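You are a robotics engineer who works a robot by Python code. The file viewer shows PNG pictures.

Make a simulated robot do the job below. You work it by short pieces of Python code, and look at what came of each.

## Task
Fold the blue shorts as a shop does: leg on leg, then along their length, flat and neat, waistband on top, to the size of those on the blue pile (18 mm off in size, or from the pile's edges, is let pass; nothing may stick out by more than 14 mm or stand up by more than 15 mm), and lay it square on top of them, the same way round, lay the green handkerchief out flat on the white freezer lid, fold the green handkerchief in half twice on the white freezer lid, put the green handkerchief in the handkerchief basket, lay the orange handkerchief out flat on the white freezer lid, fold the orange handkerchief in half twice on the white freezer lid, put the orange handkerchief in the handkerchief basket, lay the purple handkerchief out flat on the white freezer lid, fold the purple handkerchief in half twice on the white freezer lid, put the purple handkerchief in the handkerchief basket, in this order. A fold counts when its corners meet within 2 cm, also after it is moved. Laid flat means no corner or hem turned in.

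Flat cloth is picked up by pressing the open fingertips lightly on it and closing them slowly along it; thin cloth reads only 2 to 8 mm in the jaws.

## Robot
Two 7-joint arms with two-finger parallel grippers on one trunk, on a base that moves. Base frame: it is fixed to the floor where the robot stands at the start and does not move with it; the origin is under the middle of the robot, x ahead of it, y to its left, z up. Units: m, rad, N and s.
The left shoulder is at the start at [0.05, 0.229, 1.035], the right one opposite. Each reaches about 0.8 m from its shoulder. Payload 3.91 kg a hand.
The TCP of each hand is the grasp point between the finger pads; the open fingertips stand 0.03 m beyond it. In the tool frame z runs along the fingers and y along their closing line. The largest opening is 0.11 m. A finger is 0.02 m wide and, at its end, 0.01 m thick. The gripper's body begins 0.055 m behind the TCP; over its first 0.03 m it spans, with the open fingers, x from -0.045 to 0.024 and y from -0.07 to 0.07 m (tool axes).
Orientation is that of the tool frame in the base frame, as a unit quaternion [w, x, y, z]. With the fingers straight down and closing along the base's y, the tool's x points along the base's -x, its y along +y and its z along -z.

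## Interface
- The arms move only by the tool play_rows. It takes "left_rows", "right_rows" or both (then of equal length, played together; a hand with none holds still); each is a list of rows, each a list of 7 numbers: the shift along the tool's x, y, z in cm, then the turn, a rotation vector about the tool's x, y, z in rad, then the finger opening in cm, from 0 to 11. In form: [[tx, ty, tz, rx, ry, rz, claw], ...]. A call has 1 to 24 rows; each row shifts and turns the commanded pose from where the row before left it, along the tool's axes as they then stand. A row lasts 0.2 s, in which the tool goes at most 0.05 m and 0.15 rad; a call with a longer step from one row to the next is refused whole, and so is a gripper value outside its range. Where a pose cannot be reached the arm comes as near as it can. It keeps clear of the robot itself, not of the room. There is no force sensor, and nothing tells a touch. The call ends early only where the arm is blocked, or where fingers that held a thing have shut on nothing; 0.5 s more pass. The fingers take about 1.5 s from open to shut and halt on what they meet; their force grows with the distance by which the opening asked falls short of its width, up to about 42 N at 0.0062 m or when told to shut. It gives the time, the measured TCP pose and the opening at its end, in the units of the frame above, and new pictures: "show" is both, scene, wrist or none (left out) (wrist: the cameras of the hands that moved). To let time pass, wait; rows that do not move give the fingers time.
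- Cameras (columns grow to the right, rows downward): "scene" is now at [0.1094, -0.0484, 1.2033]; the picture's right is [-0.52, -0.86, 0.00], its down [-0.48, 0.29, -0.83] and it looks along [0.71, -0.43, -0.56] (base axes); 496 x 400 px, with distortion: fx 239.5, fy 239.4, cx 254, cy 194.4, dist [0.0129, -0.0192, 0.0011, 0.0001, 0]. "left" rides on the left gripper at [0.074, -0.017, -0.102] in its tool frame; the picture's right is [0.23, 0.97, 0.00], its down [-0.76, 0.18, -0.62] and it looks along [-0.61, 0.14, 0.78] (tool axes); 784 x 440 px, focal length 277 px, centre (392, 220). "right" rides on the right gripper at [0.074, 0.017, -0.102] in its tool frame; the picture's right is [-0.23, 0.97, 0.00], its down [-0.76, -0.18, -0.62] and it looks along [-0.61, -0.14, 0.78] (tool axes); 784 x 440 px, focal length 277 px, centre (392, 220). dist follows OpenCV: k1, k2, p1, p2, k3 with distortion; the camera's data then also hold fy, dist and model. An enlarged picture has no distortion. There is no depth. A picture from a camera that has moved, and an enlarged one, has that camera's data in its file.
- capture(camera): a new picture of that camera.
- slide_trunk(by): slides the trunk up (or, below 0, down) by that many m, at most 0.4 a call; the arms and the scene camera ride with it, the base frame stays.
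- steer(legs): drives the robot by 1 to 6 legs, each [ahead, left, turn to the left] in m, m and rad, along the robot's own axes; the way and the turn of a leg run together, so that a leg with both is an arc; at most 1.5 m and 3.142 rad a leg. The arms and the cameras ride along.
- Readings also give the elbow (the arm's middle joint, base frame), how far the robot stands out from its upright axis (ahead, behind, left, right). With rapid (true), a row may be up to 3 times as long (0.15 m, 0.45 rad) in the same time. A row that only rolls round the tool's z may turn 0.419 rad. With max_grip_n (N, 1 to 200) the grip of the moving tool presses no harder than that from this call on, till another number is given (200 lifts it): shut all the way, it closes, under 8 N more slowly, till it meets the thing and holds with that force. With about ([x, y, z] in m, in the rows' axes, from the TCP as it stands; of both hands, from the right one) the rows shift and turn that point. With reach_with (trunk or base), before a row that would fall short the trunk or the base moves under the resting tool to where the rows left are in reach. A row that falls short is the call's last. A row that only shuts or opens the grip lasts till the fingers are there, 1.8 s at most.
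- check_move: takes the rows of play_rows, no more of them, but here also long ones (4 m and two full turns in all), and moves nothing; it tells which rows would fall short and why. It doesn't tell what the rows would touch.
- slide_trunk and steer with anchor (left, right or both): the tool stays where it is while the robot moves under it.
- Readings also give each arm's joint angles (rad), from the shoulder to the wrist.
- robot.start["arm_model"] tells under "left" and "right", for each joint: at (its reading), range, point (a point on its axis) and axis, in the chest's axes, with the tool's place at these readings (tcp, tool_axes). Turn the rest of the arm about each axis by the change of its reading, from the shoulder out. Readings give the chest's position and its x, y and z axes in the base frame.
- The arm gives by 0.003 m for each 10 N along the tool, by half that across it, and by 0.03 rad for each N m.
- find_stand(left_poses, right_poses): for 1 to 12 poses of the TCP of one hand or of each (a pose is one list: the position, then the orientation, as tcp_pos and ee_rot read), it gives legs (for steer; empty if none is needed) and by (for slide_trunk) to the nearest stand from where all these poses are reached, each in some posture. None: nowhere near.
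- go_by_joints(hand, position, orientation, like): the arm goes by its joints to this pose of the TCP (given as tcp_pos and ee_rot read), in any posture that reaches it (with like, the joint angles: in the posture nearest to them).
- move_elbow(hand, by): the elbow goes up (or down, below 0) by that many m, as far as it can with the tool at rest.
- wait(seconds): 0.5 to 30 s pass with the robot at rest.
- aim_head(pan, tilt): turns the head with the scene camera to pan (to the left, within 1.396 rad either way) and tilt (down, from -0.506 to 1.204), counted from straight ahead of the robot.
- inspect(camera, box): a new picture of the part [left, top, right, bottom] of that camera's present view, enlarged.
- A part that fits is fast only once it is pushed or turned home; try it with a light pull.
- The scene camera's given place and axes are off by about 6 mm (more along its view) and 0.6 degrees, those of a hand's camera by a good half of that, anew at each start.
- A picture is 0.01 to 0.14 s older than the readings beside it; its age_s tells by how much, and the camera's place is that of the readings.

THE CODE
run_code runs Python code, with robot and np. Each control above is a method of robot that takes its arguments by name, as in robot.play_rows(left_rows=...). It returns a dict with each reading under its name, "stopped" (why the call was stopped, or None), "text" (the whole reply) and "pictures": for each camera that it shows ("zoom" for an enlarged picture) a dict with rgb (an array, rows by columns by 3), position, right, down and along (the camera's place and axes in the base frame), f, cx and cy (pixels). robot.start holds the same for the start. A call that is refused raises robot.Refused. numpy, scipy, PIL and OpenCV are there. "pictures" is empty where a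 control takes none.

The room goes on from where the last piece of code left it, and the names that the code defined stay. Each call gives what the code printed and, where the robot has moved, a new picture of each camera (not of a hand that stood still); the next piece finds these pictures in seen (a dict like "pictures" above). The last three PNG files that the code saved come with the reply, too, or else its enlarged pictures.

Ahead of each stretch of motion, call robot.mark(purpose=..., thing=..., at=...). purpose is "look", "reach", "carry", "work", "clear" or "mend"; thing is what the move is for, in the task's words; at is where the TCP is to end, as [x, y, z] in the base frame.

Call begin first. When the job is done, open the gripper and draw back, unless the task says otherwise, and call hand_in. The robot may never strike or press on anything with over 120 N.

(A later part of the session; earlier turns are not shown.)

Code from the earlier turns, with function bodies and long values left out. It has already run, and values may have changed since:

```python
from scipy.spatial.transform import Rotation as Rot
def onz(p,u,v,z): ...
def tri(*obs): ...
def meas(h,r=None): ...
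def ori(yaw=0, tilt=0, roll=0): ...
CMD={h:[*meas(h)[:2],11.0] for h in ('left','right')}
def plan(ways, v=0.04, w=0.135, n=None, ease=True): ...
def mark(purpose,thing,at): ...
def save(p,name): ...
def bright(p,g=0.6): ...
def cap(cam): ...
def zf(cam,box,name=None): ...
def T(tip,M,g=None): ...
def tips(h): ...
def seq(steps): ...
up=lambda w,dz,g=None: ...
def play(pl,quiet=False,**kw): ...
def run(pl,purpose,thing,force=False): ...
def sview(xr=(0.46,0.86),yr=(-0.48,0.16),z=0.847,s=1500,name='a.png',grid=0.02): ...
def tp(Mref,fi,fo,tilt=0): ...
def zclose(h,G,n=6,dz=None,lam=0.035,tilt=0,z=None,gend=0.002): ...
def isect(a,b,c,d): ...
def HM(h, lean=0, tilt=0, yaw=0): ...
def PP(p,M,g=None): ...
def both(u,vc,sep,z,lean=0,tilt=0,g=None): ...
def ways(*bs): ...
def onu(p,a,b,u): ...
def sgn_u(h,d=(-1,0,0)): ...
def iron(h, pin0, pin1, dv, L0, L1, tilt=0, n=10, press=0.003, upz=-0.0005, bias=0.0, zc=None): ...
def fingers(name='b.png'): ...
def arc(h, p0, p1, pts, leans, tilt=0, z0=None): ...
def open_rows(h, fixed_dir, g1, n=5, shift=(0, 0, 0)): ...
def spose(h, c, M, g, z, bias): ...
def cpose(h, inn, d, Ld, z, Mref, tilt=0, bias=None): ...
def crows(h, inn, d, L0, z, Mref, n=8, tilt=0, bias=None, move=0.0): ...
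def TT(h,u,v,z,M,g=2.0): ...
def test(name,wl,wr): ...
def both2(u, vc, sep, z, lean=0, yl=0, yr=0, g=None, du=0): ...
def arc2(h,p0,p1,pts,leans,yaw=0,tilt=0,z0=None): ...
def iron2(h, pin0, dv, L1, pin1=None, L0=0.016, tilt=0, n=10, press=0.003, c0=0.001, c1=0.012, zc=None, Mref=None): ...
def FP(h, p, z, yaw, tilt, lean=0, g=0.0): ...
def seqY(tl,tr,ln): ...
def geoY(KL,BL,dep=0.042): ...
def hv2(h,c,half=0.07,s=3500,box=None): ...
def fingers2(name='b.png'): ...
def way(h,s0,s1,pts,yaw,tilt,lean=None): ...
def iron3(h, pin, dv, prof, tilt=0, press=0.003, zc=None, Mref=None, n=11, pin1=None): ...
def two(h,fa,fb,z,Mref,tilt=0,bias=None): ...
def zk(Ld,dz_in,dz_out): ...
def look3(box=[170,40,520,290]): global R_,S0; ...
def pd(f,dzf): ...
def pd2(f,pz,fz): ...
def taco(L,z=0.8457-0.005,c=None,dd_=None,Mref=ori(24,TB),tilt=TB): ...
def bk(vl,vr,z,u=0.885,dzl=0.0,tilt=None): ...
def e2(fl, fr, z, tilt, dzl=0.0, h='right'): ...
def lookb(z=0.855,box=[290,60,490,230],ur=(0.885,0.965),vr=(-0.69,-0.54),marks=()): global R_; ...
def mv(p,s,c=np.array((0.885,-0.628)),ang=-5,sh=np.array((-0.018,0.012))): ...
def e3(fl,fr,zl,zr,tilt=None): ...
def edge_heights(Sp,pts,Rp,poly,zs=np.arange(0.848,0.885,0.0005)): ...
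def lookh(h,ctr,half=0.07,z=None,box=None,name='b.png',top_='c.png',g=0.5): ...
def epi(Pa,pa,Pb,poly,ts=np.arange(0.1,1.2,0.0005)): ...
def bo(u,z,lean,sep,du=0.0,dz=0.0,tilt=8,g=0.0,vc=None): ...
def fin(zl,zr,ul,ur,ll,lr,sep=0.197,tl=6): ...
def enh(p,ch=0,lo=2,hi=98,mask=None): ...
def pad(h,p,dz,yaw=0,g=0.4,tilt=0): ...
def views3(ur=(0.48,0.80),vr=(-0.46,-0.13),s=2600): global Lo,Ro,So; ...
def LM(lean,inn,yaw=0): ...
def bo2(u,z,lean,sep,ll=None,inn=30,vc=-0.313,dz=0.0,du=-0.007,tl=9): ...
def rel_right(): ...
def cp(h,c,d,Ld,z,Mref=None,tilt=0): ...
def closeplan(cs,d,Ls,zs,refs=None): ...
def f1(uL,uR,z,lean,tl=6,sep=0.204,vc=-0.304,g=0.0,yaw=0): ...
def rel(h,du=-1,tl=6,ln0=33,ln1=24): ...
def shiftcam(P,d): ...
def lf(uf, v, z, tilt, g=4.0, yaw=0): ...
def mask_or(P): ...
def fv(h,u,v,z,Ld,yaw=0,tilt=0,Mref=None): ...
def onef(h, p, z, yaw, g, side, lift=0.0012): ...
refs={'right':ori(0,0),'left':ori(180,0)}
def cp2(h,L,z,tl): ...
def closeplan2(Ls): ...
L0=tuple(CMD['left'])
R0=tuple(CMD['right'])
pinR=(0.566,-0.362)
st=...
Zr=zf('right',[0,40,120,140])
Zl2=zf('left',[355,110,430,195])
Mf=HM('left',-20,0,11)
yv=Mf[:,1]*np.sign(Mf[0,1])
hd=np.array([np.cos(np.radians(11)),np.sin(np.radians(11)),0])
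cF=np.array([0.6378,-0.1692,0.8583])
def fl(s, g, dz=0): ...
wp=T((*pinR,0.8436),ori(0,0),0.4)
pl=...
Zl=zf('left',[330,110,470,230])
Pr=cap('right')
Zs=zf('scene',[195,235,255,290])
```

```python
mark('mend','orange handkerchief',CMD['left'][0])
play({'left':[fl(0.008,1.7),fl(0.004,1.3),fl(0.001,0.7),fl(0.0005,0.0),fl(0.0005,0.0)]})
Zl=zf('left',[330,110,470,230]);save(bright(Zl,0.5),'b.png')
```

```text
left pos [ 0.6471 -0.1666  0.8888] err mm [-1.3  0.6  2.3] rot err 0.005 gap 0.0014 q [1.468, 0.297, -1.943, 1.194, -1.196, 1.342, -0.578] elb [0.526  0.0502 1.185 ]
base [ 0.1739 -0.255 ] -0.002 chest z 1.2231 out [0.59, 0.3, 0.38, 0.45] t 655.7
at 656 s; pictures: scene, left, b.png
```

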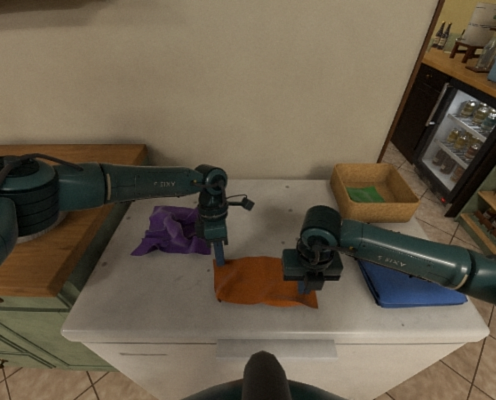

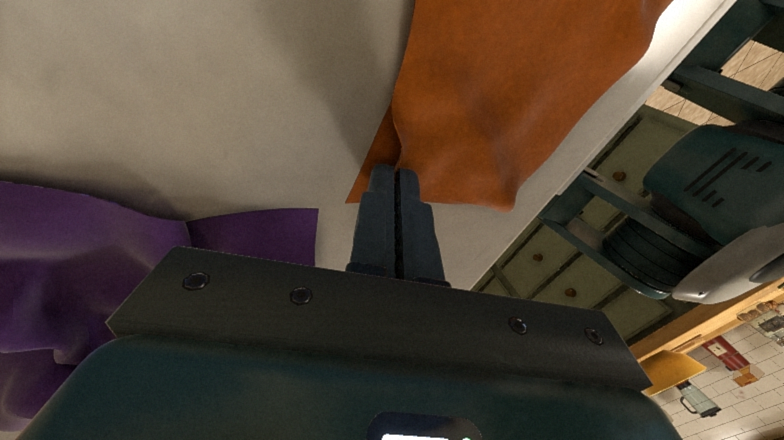

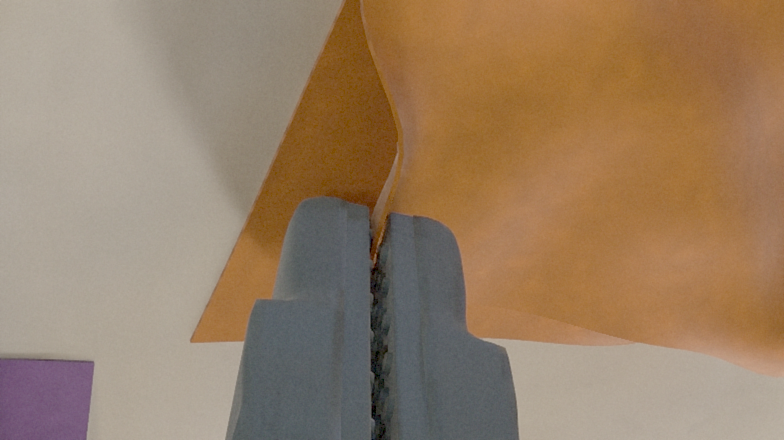

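```python
pl=plan({'left':[PP((0.633,-0.170,0.878),HM('left',-20,3,10),0.0),PP((0.618,-0.171,0.905),HM('left',-20,8,8),0.0),PP((0.601,-0.172,0.930),HM('left',-20,14,6),0.0)]},v=0.016)
run(pl,'mend','orange handkerchief')
Pl=cap('left');save(bright(Pl,0.55),'b.png')
Pr=cap('right');save(bright(Pr,0.55),'c.png')
Zs=zf('scene',[195,225,345,320]);save(bright(Zs,0.5),'a.png')
```

```text
ok 6 {'hands': 0.064}
left pos [ 0.6086 -0.1628  0.9595] err mm [-1.5  0.9  2.1] rot err 0.004 gap 0.0014 q [1.576, 0.555, -1.861, 1.58, -1.131, 1.234, -0.531] elb [0.5003 0.1238 1.218 ]
base [ 0.1739 -0.255 ] -0.002 chest z 1.2218 out [0.55, 0.3, 0.45, 0.45] t 657.5
at 657 s; pictures: scene, left, b.png, c.png, a.png
```

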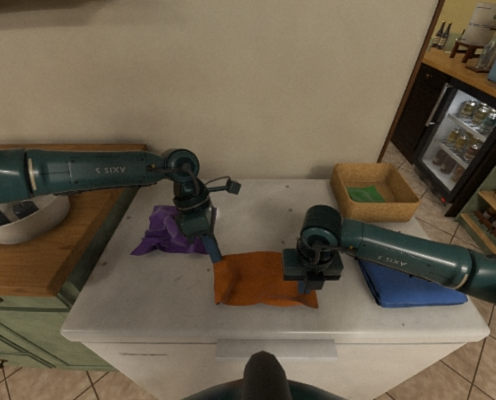

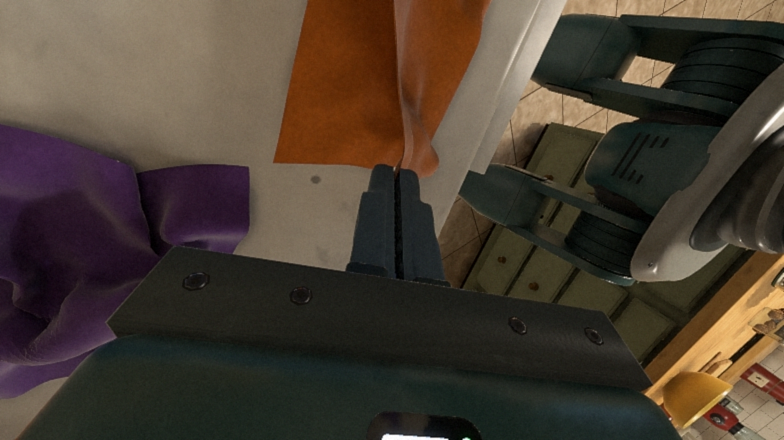

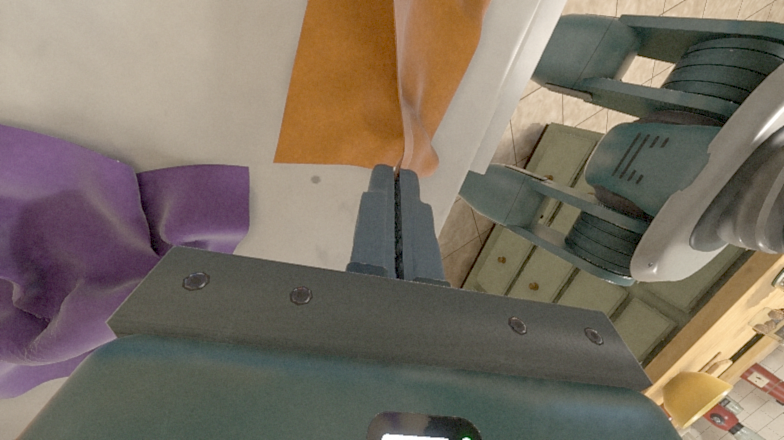

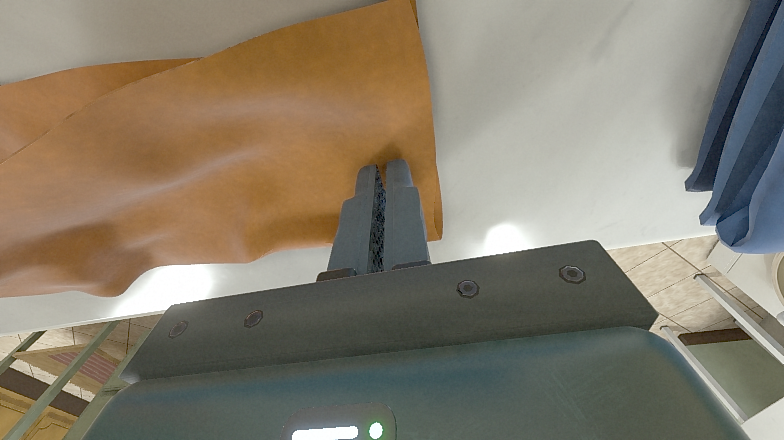

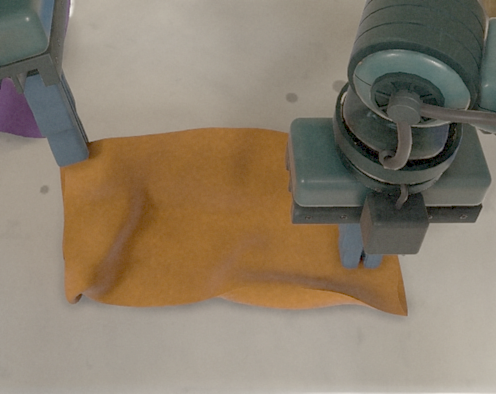

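```python
NLp=onz(Pl,273,162,0.8545);print(NLp)
tg=np.array([NLp[0]-0.0095,NLp[1]-0.0085,0])
pl=plan({'left':[PP((0.617,-0.164,0.905),HM('left',-22,8,6),0.0),PP((tg[0]-0.004,tg[1]-0.002,0.876),HM('left',-27,3,6),0.0)]},v=0.014)
run(pl,'mend','orange handkerchief')
Zl=zf('left',[280,0,560,230]);save(bright(Zl,0.5),'b.png')
Pr=cap('right');save(bright(Pr,0.55),'c.png')
So=sview(xr=(0.48,0.72),yr=(-0.44,-0.12),s=2800)
```

```text
[ 0.6523 -0.1467  0.8545]
ok 5 {'hands': 0.081}
left pos [ 0.6506 -0.1539  0.9034] err mm [-1.5  0.3  0.7] rot err 0.005 gap 0.0014 q [1.456, 0.295, -1.906, 1.08, -1.093, 1.475, -0.761] elb [0.526  0.0494 1.181 ]
base [ 0.1739 -0.255 ] -0.002 chest z 1.2218 out [0.62, 0.3, 0.37, 0.45] t 658.9
at 659 s; pictures: scene, left, b.png, c.png, a.png
```

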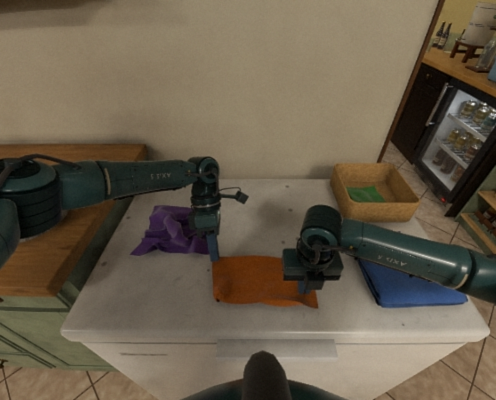

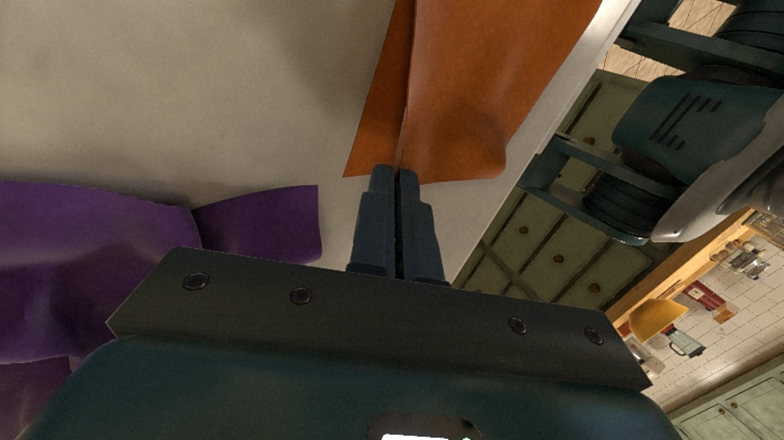

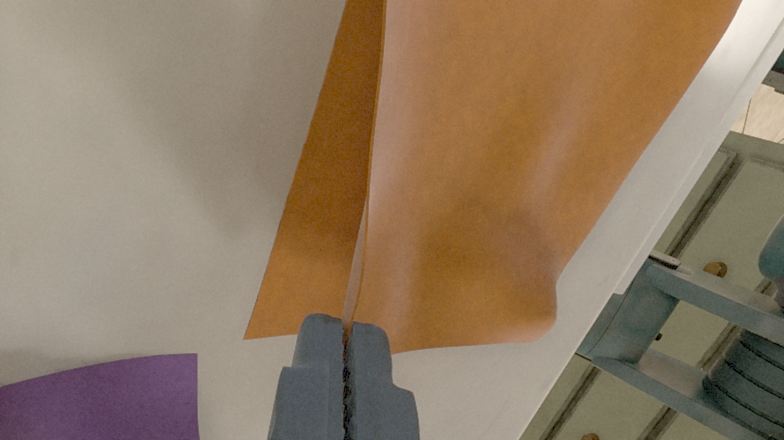

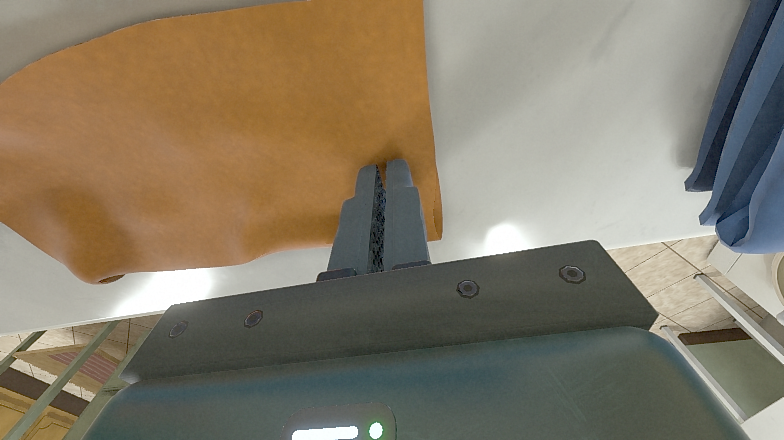

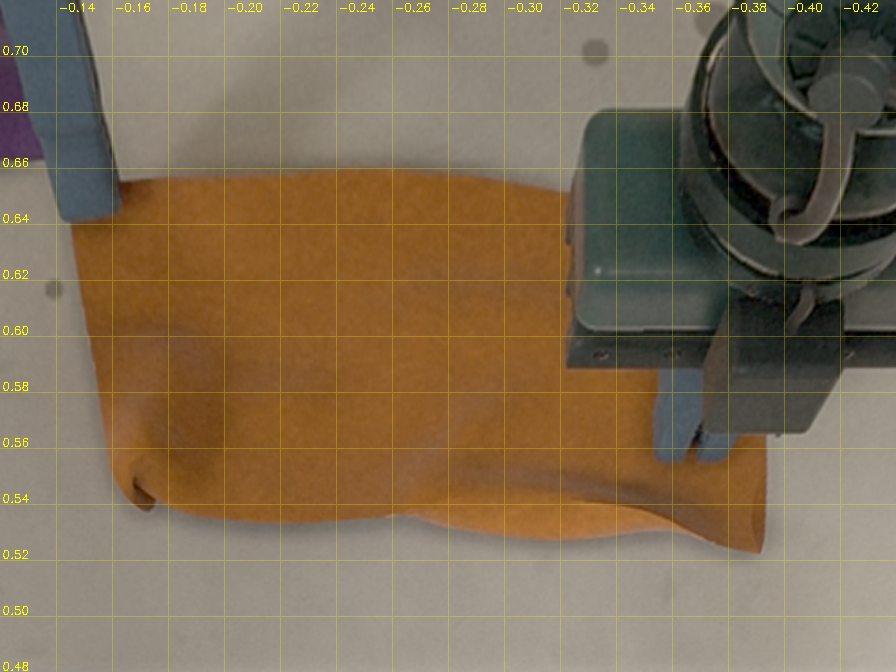

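```python
NLp=onz(Zl,245,339,0.8545);print(NLp,onz(Zl,305,140,0.8545),onz(Zl,347,0,0.8545),tips('left'))
```

```text
[ 0.6542 -0.1459  0.8545] [ 0.6516 -0.203   0.8545] [ 0.6503 -0.2326  0.8545] (array([ 0.6422, -0.1563,  0.8741]), array([ 0.6321, -0.1573,  0.8793]))
at 659 s; pictures: none, as the robot has not moved
```

```python
Mf=HM('left',-32,0,3);yv=Mf[:,1]*np.sign(Mf[0,1]);c=np.array([0.6435,-0.1533,0.860])
st=[({'left':[PP(c+np.array([-0.002,-0.001,0.006]),HM('left',-30,1,4),0.0),PP(c,Mf,0.0)]},dict(v=0.007)),
    ({'left':[PP(c-yv*0.004+np.array([0.002,0,0]),Mf,1.0),PP(c-yv*0.006+np.array([0.008,0,0.003]),Mf,1.4),PP(c-yv*0.006+np.array([0.016,0,0.014]),Mf,1.4)]},dict(raw=True)),
    ({'left':[PP((0.655,-0.155,0.895),HM('left',-22,4,0),1.6),PP((0.625,-0.16,0.905),HM('left',-5,10,-8),2.6)]},dict(v=0.03))]
pl=seq(st);run(pl,'mend','orange handkerchief')
Zl=zf('left',[280,0,560,230]);save(bright(Zl,0.5),'b.png')
Pr=cap('right');save(bright(Pr,0.55),'c.png')
So=sview(xr=(0.48,0.72),yr=(-0.44,-0.12),s=2800)
```

```text
ok 10 {'hands': 0.081}
left pos [ 0.6272 -0.1547  0.9359] err mm [-1.1  0.5  1.5] rot err 0.005 gap 0.0255 q [1.606, 0.527, -1.941, 1.637, -1.377, 1.133, -0.672] elb [0.5036 0.1174 1.226 ]
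base [ 0.1739 -0.255 ] -0.002 chest z 1.2234 out [0.52, 0.3, 0.44, 0.45] t 661.3
at 661 s; pictures: scene, left, b.png, c.png, a.png
```

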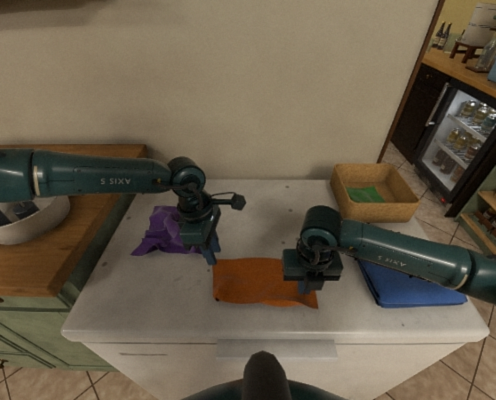

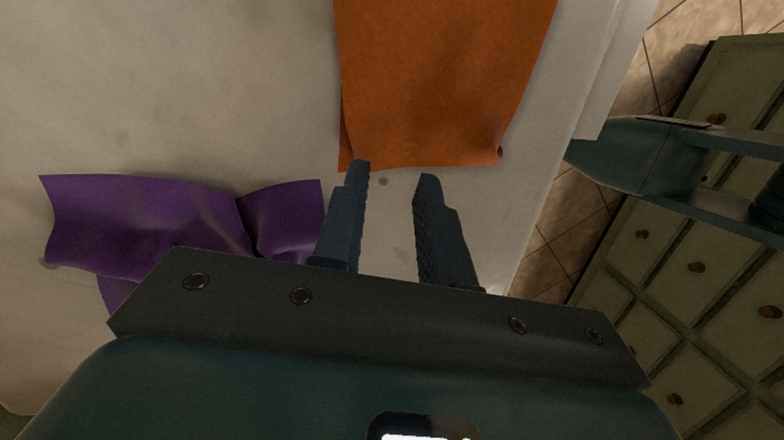

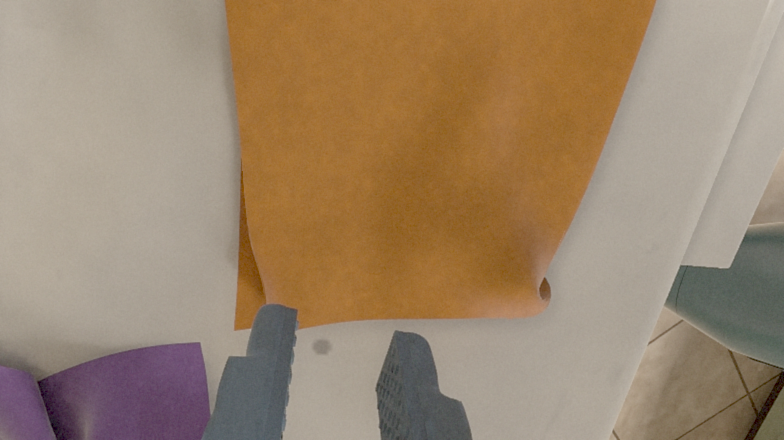

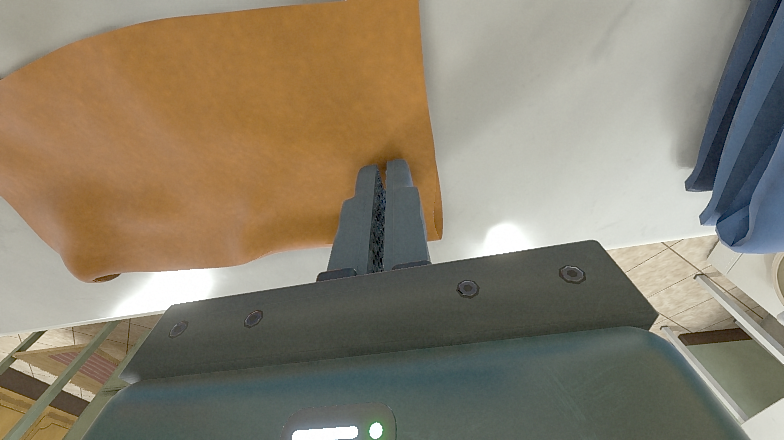

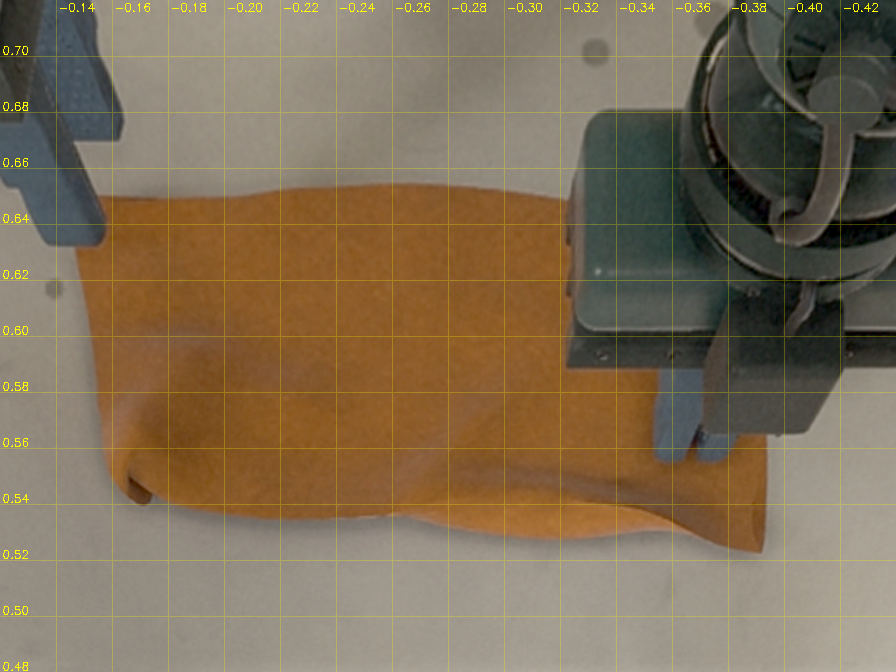

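```python
R0=tuple(CMD['right'])
pl=seq([({'right':[up(R0,0.008)]},dict(raw=True)),({'right':[T((0.585,-0.362,0.885),ori(0,0),1.5),T((0.645,-0.335,0.90),ori(-2,-4),3.5),T((0.665,-0.285,0.905),ori(-3,-7),5.0)],
        'left':[T((0.59,-0.165,0.905),ori(-125,6),3.2),T((0.535,-0.20,0.905),ori(-165,-3),4.2),T((0.535,-0.255,0.905),ori(177,-7),5.0)]},dict(v=0.035))])
run(pl,'reach','orange handkerchief')
So=sview(xr=(0.48,0.72),yr=(-0.44,-0.12),s=2800)
Pl=cap('left');Pr=cap('right')
Zr=zf('right',[200,100,580,290]);save(bright(Zr,0.5),'c.png')
Zl=zf('left',[170,55,560,270]);save(bright(Zl,0.5),'b.png')
```

```text
ok 13 {'hands': 0.017}
right pos [ 0.6595 -0.2858  0.9366] err mm [-0.2 -1.1  0.7] rot err 0.005 gap 0.0502 q [1.15, 0.218, -1.246, 1.319, -1.922, 1.735, 1.07] elb [ 0.507  -0.5296  1.103 ]
left pos [ 0.5386 -0.2549  0.937 ] err mm [-1.7  0.4  1.1] rot err 0.007 gap 0.0505 q [1.681, 0.194, -1.997, 1.915, -1.737, 1.173, -1.44] elb [0.5335 0.0192 1.2481]
base [ 0.1739 -0.255 ] -0.002 chest z 1.2226 out [0.6, 0.3, 0.33, 0.35] t 664.4
at 664 s; pictures: scene, right, left, a.png, c.png, b.png
```

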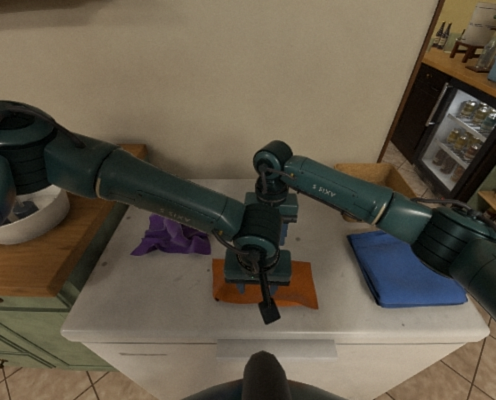

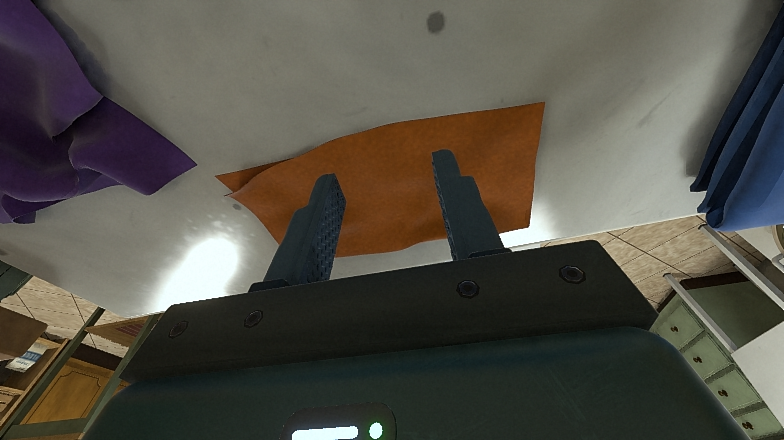

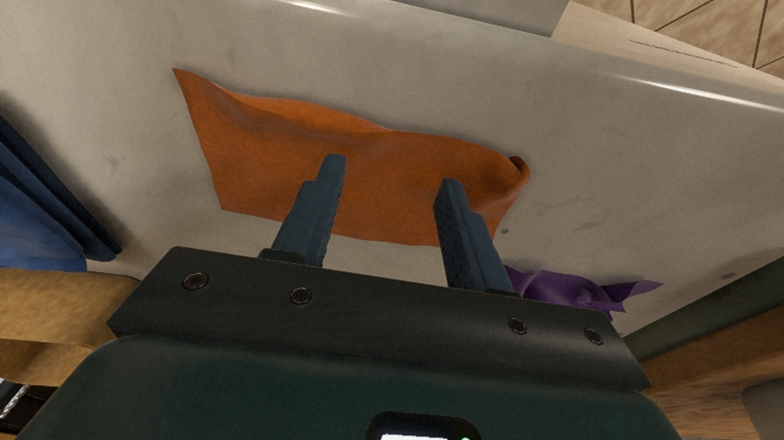

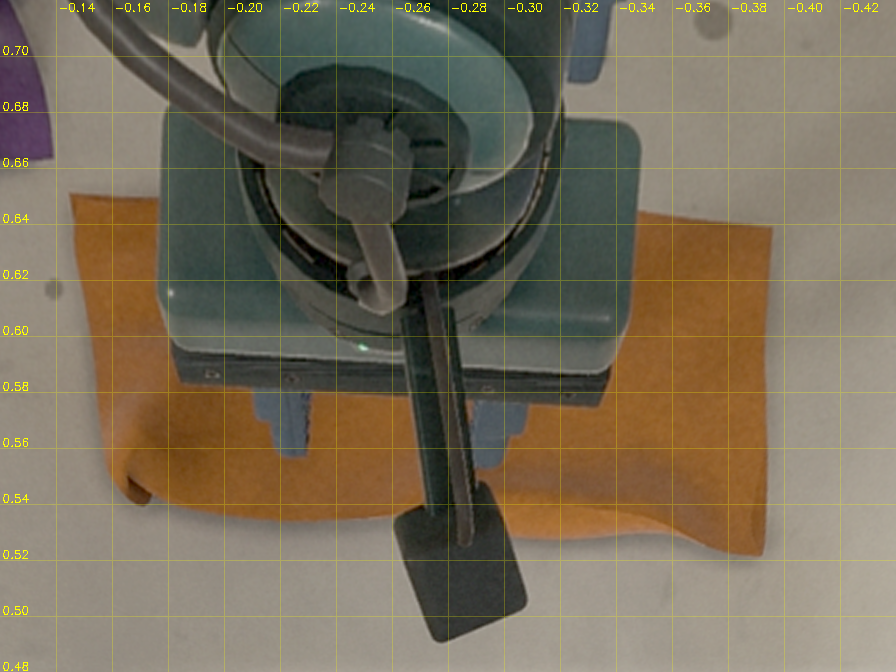

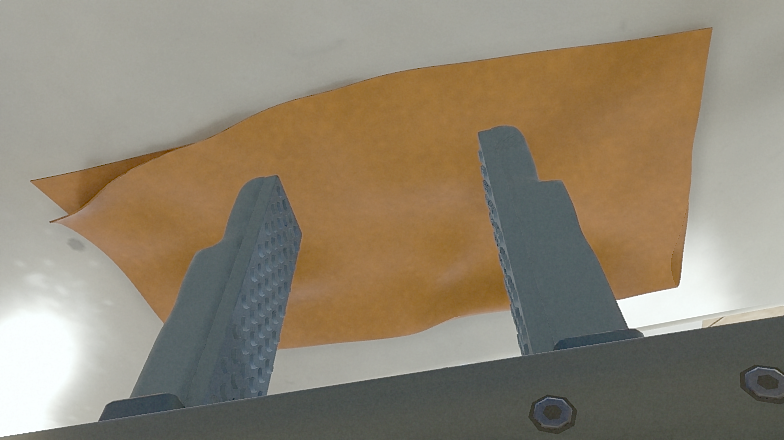

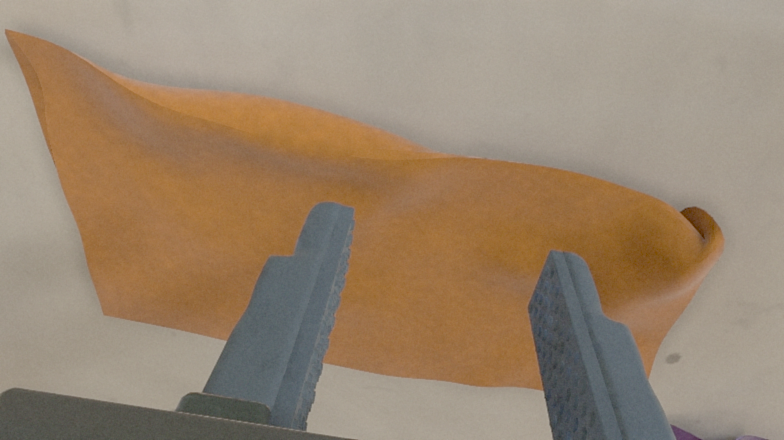

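```python
print('R: NL',onz(Zr,30,181,0.8455),'FL',onz(Zr,50,221,0.857),onz(Zr,50,221,0.853),'FR',onz(Zr,712,28,0.847),'foldR',onz(Zr,680,286,0.848))
m=mask_or(Zr)
for x in range(100,700,50):
    y=np.where(m[:,x])[0]
    if len(y): print(x,y.min(),onz(Zr,x,y.min(),0.847))
print('L: foldR',onz(Zl,6,30,0.857),'FR',onz(Zl,104,314,0.856),'E',onz(Zl,697,207,0.857),'leftmost',onz(Zl,724,240,0.863))
for q in [(120,75),(220,92),(320,112),(400,141),(470,157),(560,169),(640,191)]: print(q,onz(Zl,*q,0.858))
```

```text
R: NL [ 0.6547 -0.144   0.8455] FL [ 0.6425 -0.1485  0.857 ] [ 0.6401 -0.1447  0.853 ] FR [ 0.6423 -0.3922  0.847 ] foldR [ 0.5172 -0.3903  0.848 ]
100 167 [ 0.6532 -0.1744  0.847 ]
150 154 [ 0.6528 -0.1952  0.847 ]
200 141 [ 0.6524 -0.2154  0.847 ]
250 117 [ 0.656 -0.237  0.847]
300 98 [ 0.6577 -0.2566  0.847 ]
350 85 [ 0.6573 -0.2746  0.847 ]
400 72 [ 0.6569 -0.2921  0.847 ]
450 64 [ 0.6548 -0.3088  0.847 ]
500 57 [ 0.6524 -0.3251  0.847 ]
550 50 [ 0.65   -0.3412  0.847 ]
600 44 [ 0.6474 -0.3572  0.847 ]
650 37 [ 0.6451 -0.3729  0.847 ]
L: foldR [ 0.5221 -0.3842  0.857 ] FR [ 0.6357 -0.3868  0.856 ] E [ 0.5407 -0.166   0.857 ] leftmost [ 0.5483 -0.1539  0.863 ]
(120, 75) [ 0.5289 -0.3546  0.858 ]
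(220, 92) [ 0.5288 -0.3258  0.858 ]
(320, 112) [ 0.5296 -0.2959  0.858 ]
(400, 141) [ 0.5346 -0.2706  0.858 ]
(470, 157) [ 0.536  -0.2475  0.858 ]
(560, 169) [ 0.5349 -0.2175  0.858 ]
(640, 191) [ 0.5378 -0.1884  0.858 ]
at 664 s; pictures: none, as the robot has not moved
```

```python
yw2=-1.5;d2=np.array([-np.sin(np.radians(yw2)),np.cos(np.radians(yw2))]);cs={'right':np.array([0.628,-0.2685]),'left':np.array([0.5465,-0.265])}
TLs={'right':7.5,'left':8.5};zs={'right':0.8408,'left':0.8484};Ld=0.058
wr=cp2('right',Ld,zs['right'],TLs['right']);wl=cp2('left',Ld,zs['left'],TLs['left'])
pl=seq([({'right':[up(wr,0.03),up(wr,0.016)],'left':[up(wl,0.04),up(wl,0.027)]},dict(v=0.025)),
        ({'right':[up(wr,0.006),up(wr,0.001),wr,wr],'left':[up(wl,z) for z in (0.022,0.012,0.004,0)]},dict(raw=True))])
run(pl,'reach','orange handkerchief')
print(tips('left'),tips('right'))
Pl=cap('left');save(bright(Pl,0.55),'b.png');Pr=cap('right');save(bright(Pr,0.55),'c.png')
```

```text
ok 7 {'hands': 0.006}
right pos [ 0.6318 -0.2695  0.8761] err mm [-0.1 -0.6  4.4] rot err 0.012 gap 0.0473 q [1.045, 0.199, -1.314, 1.323, -1.99, 1.628, 1.077] elb [ 0.493  -0.5227  1.0739]
left pos [ 0.5404 -0.2643  0.8842] err mm [-1.7  0.6  4.8] rot err 0.004 gap 0.0473 q [1.578, 0.124, -2.084, 1.824, -1.868, 1.103, -1.358] elb [ 0.5363 -0.0012  1.2169]
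base [ 0.1739 -0.255 ] -0.002 chest z 1.224 out [0.57, 0.3, 0.31, 0.34] t 666.2
(array([ 0.544 , -0.293 ,  0.8545]), array([ 0.5457, -0.2358,  0.8546])) (array([ 0.6286, -0.2407,  0.8464]), array([ 0.6275, -0.298 ,  0.8463]))
at 666 s; pictures: scene, right, left, b.png, c.png
```

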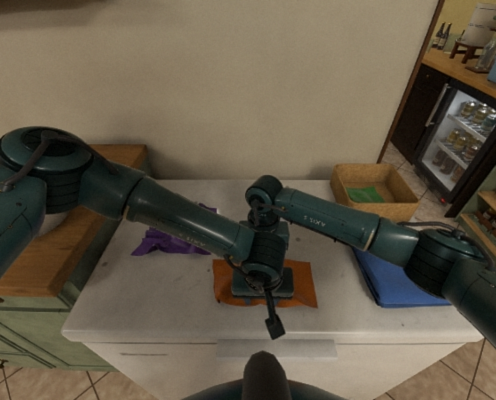

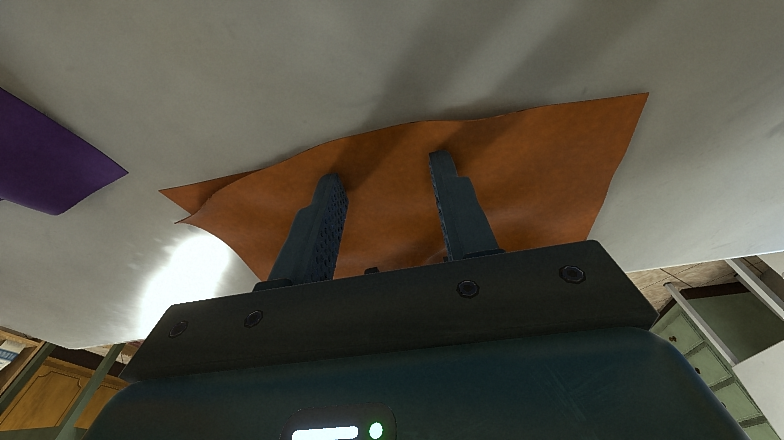

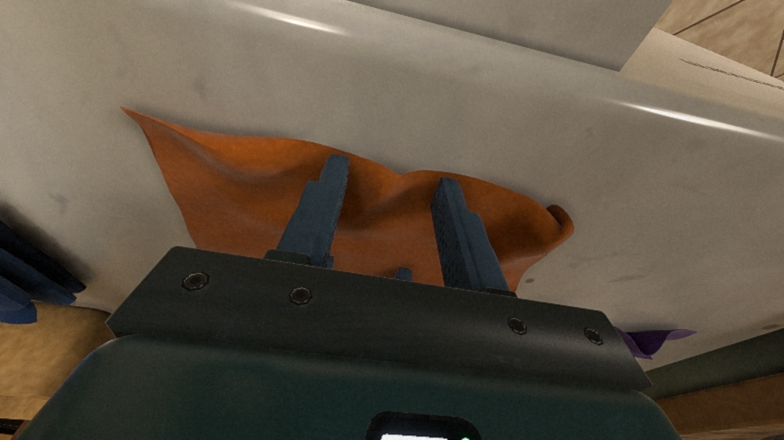

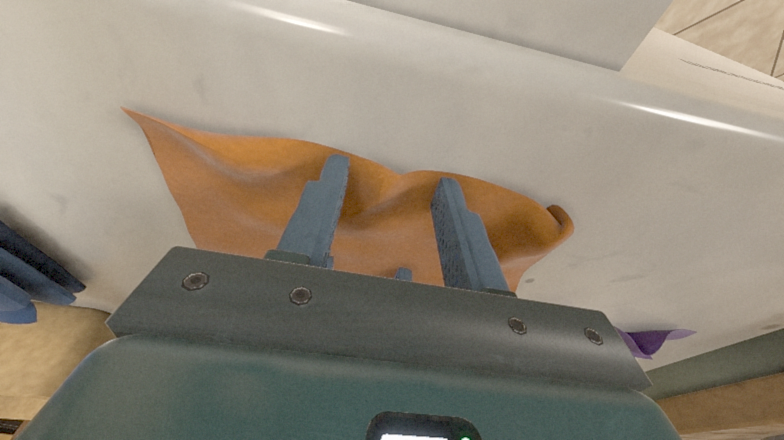

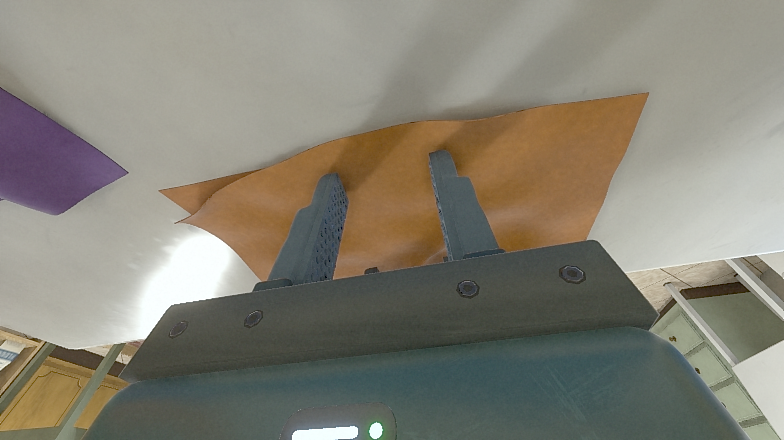

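```python
def closeplan2(Ls):
    return {h:[(lambda q:(q[0],q[1],max(0,(L-0.01)*100)))(cp2(h,max(L,0.012),zs[h],TLs[h])) for L in Ls] for h in cs}
b4=[onz(Pr,159,190,0.8455),onz(Pr,174,223,0.857),onz(Pr,649,93,0.847),onz(Pl,121,107,0.858),onz(Pl,574,228,0.862)];print(b4)
mark('reach','orange handkerchief',CMD['right'][0])
play(closeplan2([0.054,0.0495,0.045,0.041]))
Pl=cap('left');save(bright(Pl,0.55),'b.png');Pr=cap('right');save(bright(Pr,0.55),'c.png')
So=sview(xr=(0.48,0.72),yr=(-0.44,-0.12),s=2800)
```

```text
[array([ 0.6538, -0.1459,  0.8455]), array([ 0.6382, -0.1482,  0.857 ]), array([ 0.6434, -0.3916,  0.847 ]), array([ 0.5263, -0.3856,  0.858 ]), array([ 0.5474, -0.1546,  0.862 ])]
right pos [ 0.6321 -0.2696  0.876 ] err mm [ 0.2 -0.7  4.3] rot err 0.011 gap 0.0293 q [1.045, 0.199, -1.314, 1.325, -1.991, 1.628, 1.084] elb [ 0.493  -0.5227  1.0739]
left pos [ 0.5404 -0.2646  0.8842] err mm [-1.7  0.3  4.8] rot err 0.008 gap 0.0293 q [1.58, 0.126, -2.084, 1.826, -1.871, 1.101, -1.36] elb [ 0.5363 -0.0012  1.2169]
base [ 0.1739 -0.2551] -0.002 chest z 1.2237 out [0.57, 0.3, 0.31, 0.34] t 667.5
at 668 s; pictures: scene, right, left, b.png, c.png, a.png
```

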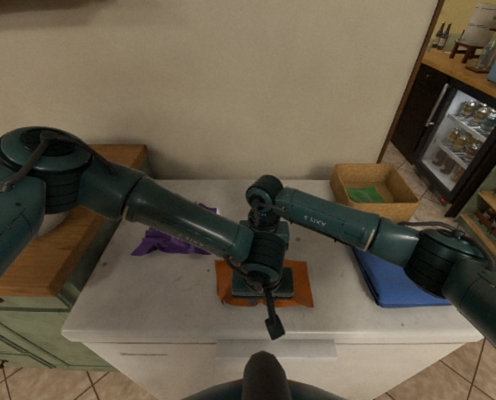

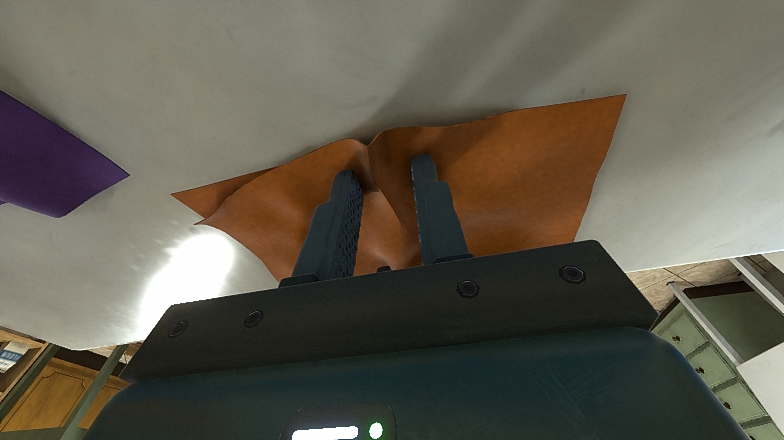

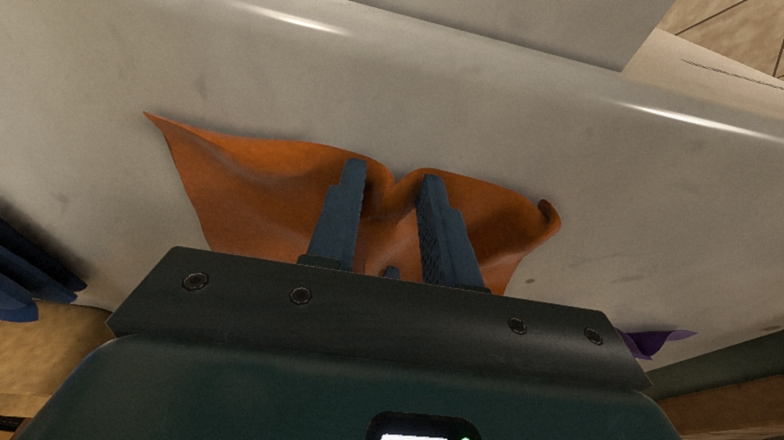

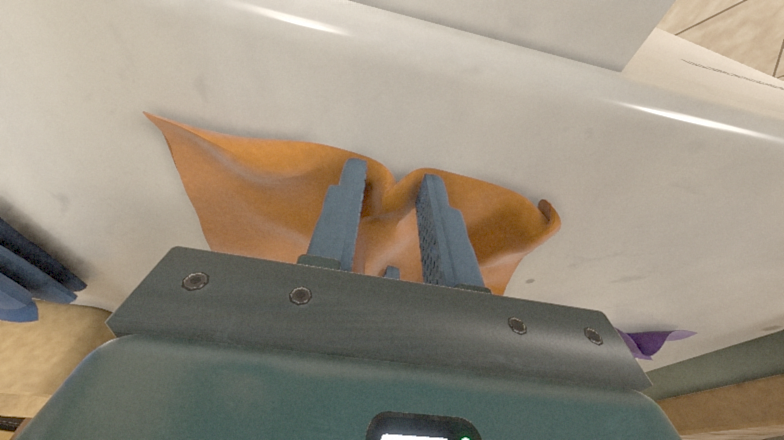

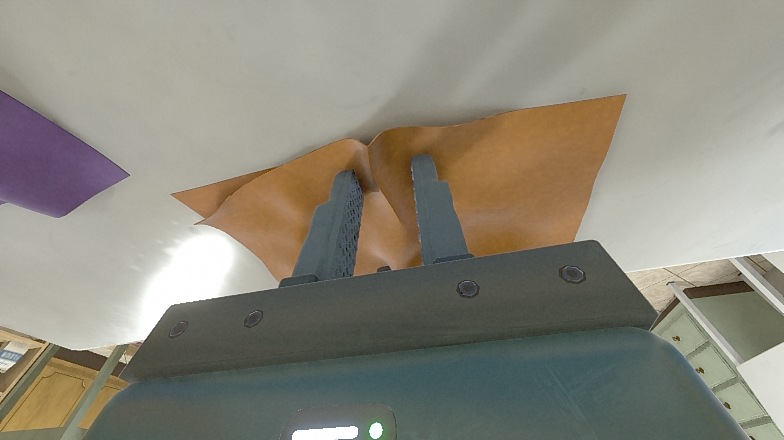

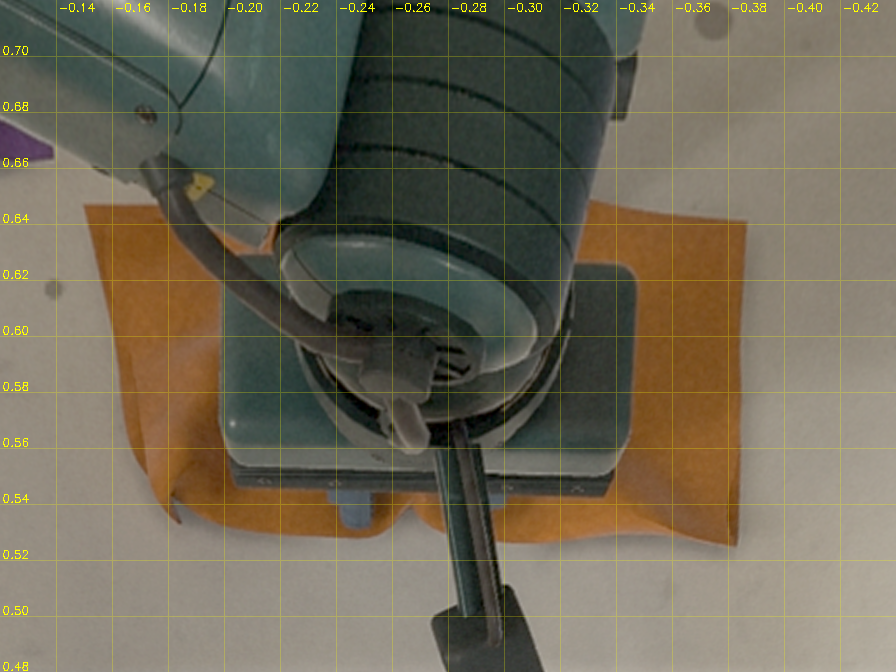

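```python
af=[onz(Pr,170,194,0.8455),onz(Pr,193,225,0.857),onz(Pr,626,95,0.847),onz(Pl,143,112,0.858),onz(Pl,562,222,0.862)]
for a,b in zip(b4,af): print(np.round((b-a)[:2]*1000,1))
Zr2=zf('right',[160,110,440,270]);save(bright(Zr2,0.45),'c.png')
Zl2=zf('left',[330,140,590,290]);save(bright(Zl2,0.45),'b.png')
```

```text
[-2.8 -3.6]
[-3.1 -8.9]
[1.3 9.3]
[0.1 8.1]
[ -2.8 -10.2]
at 668 s; pictures: c.png, b.png
```

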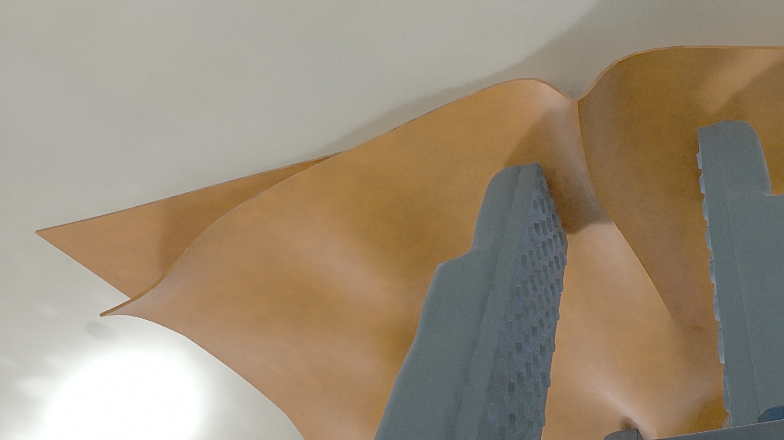

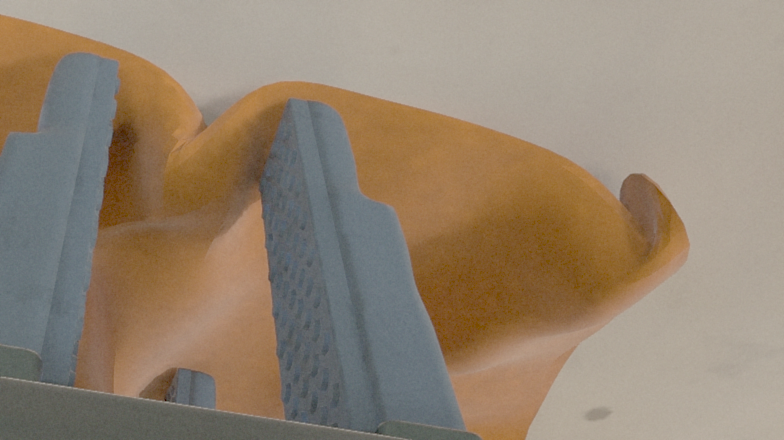

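```python
for h in ('right','left'):
    p,M,g=meas(h);print(h,Rot.from_matrix(CMD[h][1].T@M).as_rotvec(),'y axis cmd',CMD[h][1][:,1],'meas',M[:,1])
```

```text
right [-0.007   0.0085  0.0002] y axis cmd [-0.0274 -0.9996 -0.0089] meas [-0.0267 -0.9996 -0.002 ]
left [ 0.001  -0.0044  0.007 ] y axis cmd [ 0.0262  0.9997 -0.    ] meas [0.0332 0.9994 0.    ]
at 668 s; pictures: none, as the robot has not moved
```

```python
BV={'right':-0.003,'left':0.0}
def cp2(h,L,z,tl):
    for s in (tl,-tl):
        q=cpose(h,cs[h]+d2*L/2,d2,L,z,refs[h],s,BV[h])
        if (q[1][0,2]<0)==(h=='right'): return q
b4=af
play(closeplan2([0.041,0.0365,0.032,0.0275]))
p,M,g=meas('right');print(Rot.from_matrix(CMD['right'][1].T@M).as_rotvec())
Pl=cap('left');save(bright(Pl,0.55),'b.png');Pr=cap('right');save(bright(Pr,0.55),'c.png')
So=sview(xr=(0.48,0.72),yr=(-0.44,-0.12),s=2800)
```

```text
right pos [ 0.6323 -0.2694  0.876 ] err mm [ 0.4 -0.9  4.3] rot err 0.005 gap 0.0162 q [1.047, 0.195, -1.314, 1.318, -1.988, 1.632, 1.079] elb [ 0.4936 -0.5215  1.074 ]
left pos [ 0.5408 -0.2649  0.884 ] err mm [-1.3 -0.   4.6] rot err 0.007 gap 0.0162 q [1.58, 0.119, -2.082, 1.817, -1.859, 1.108, -1.361] elb [ 0.536  -0.0035  1.2159]
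base [ 0.1739 -0.255 ] -0.002 chest z 1.2237 out [0.57, 0.3, 0.31, 0.34] t 668.6
[ 0.0017  0.0029 -0.0035]
at 669 s; pictures: scene, right, left, b.png, c.png, a.png
```

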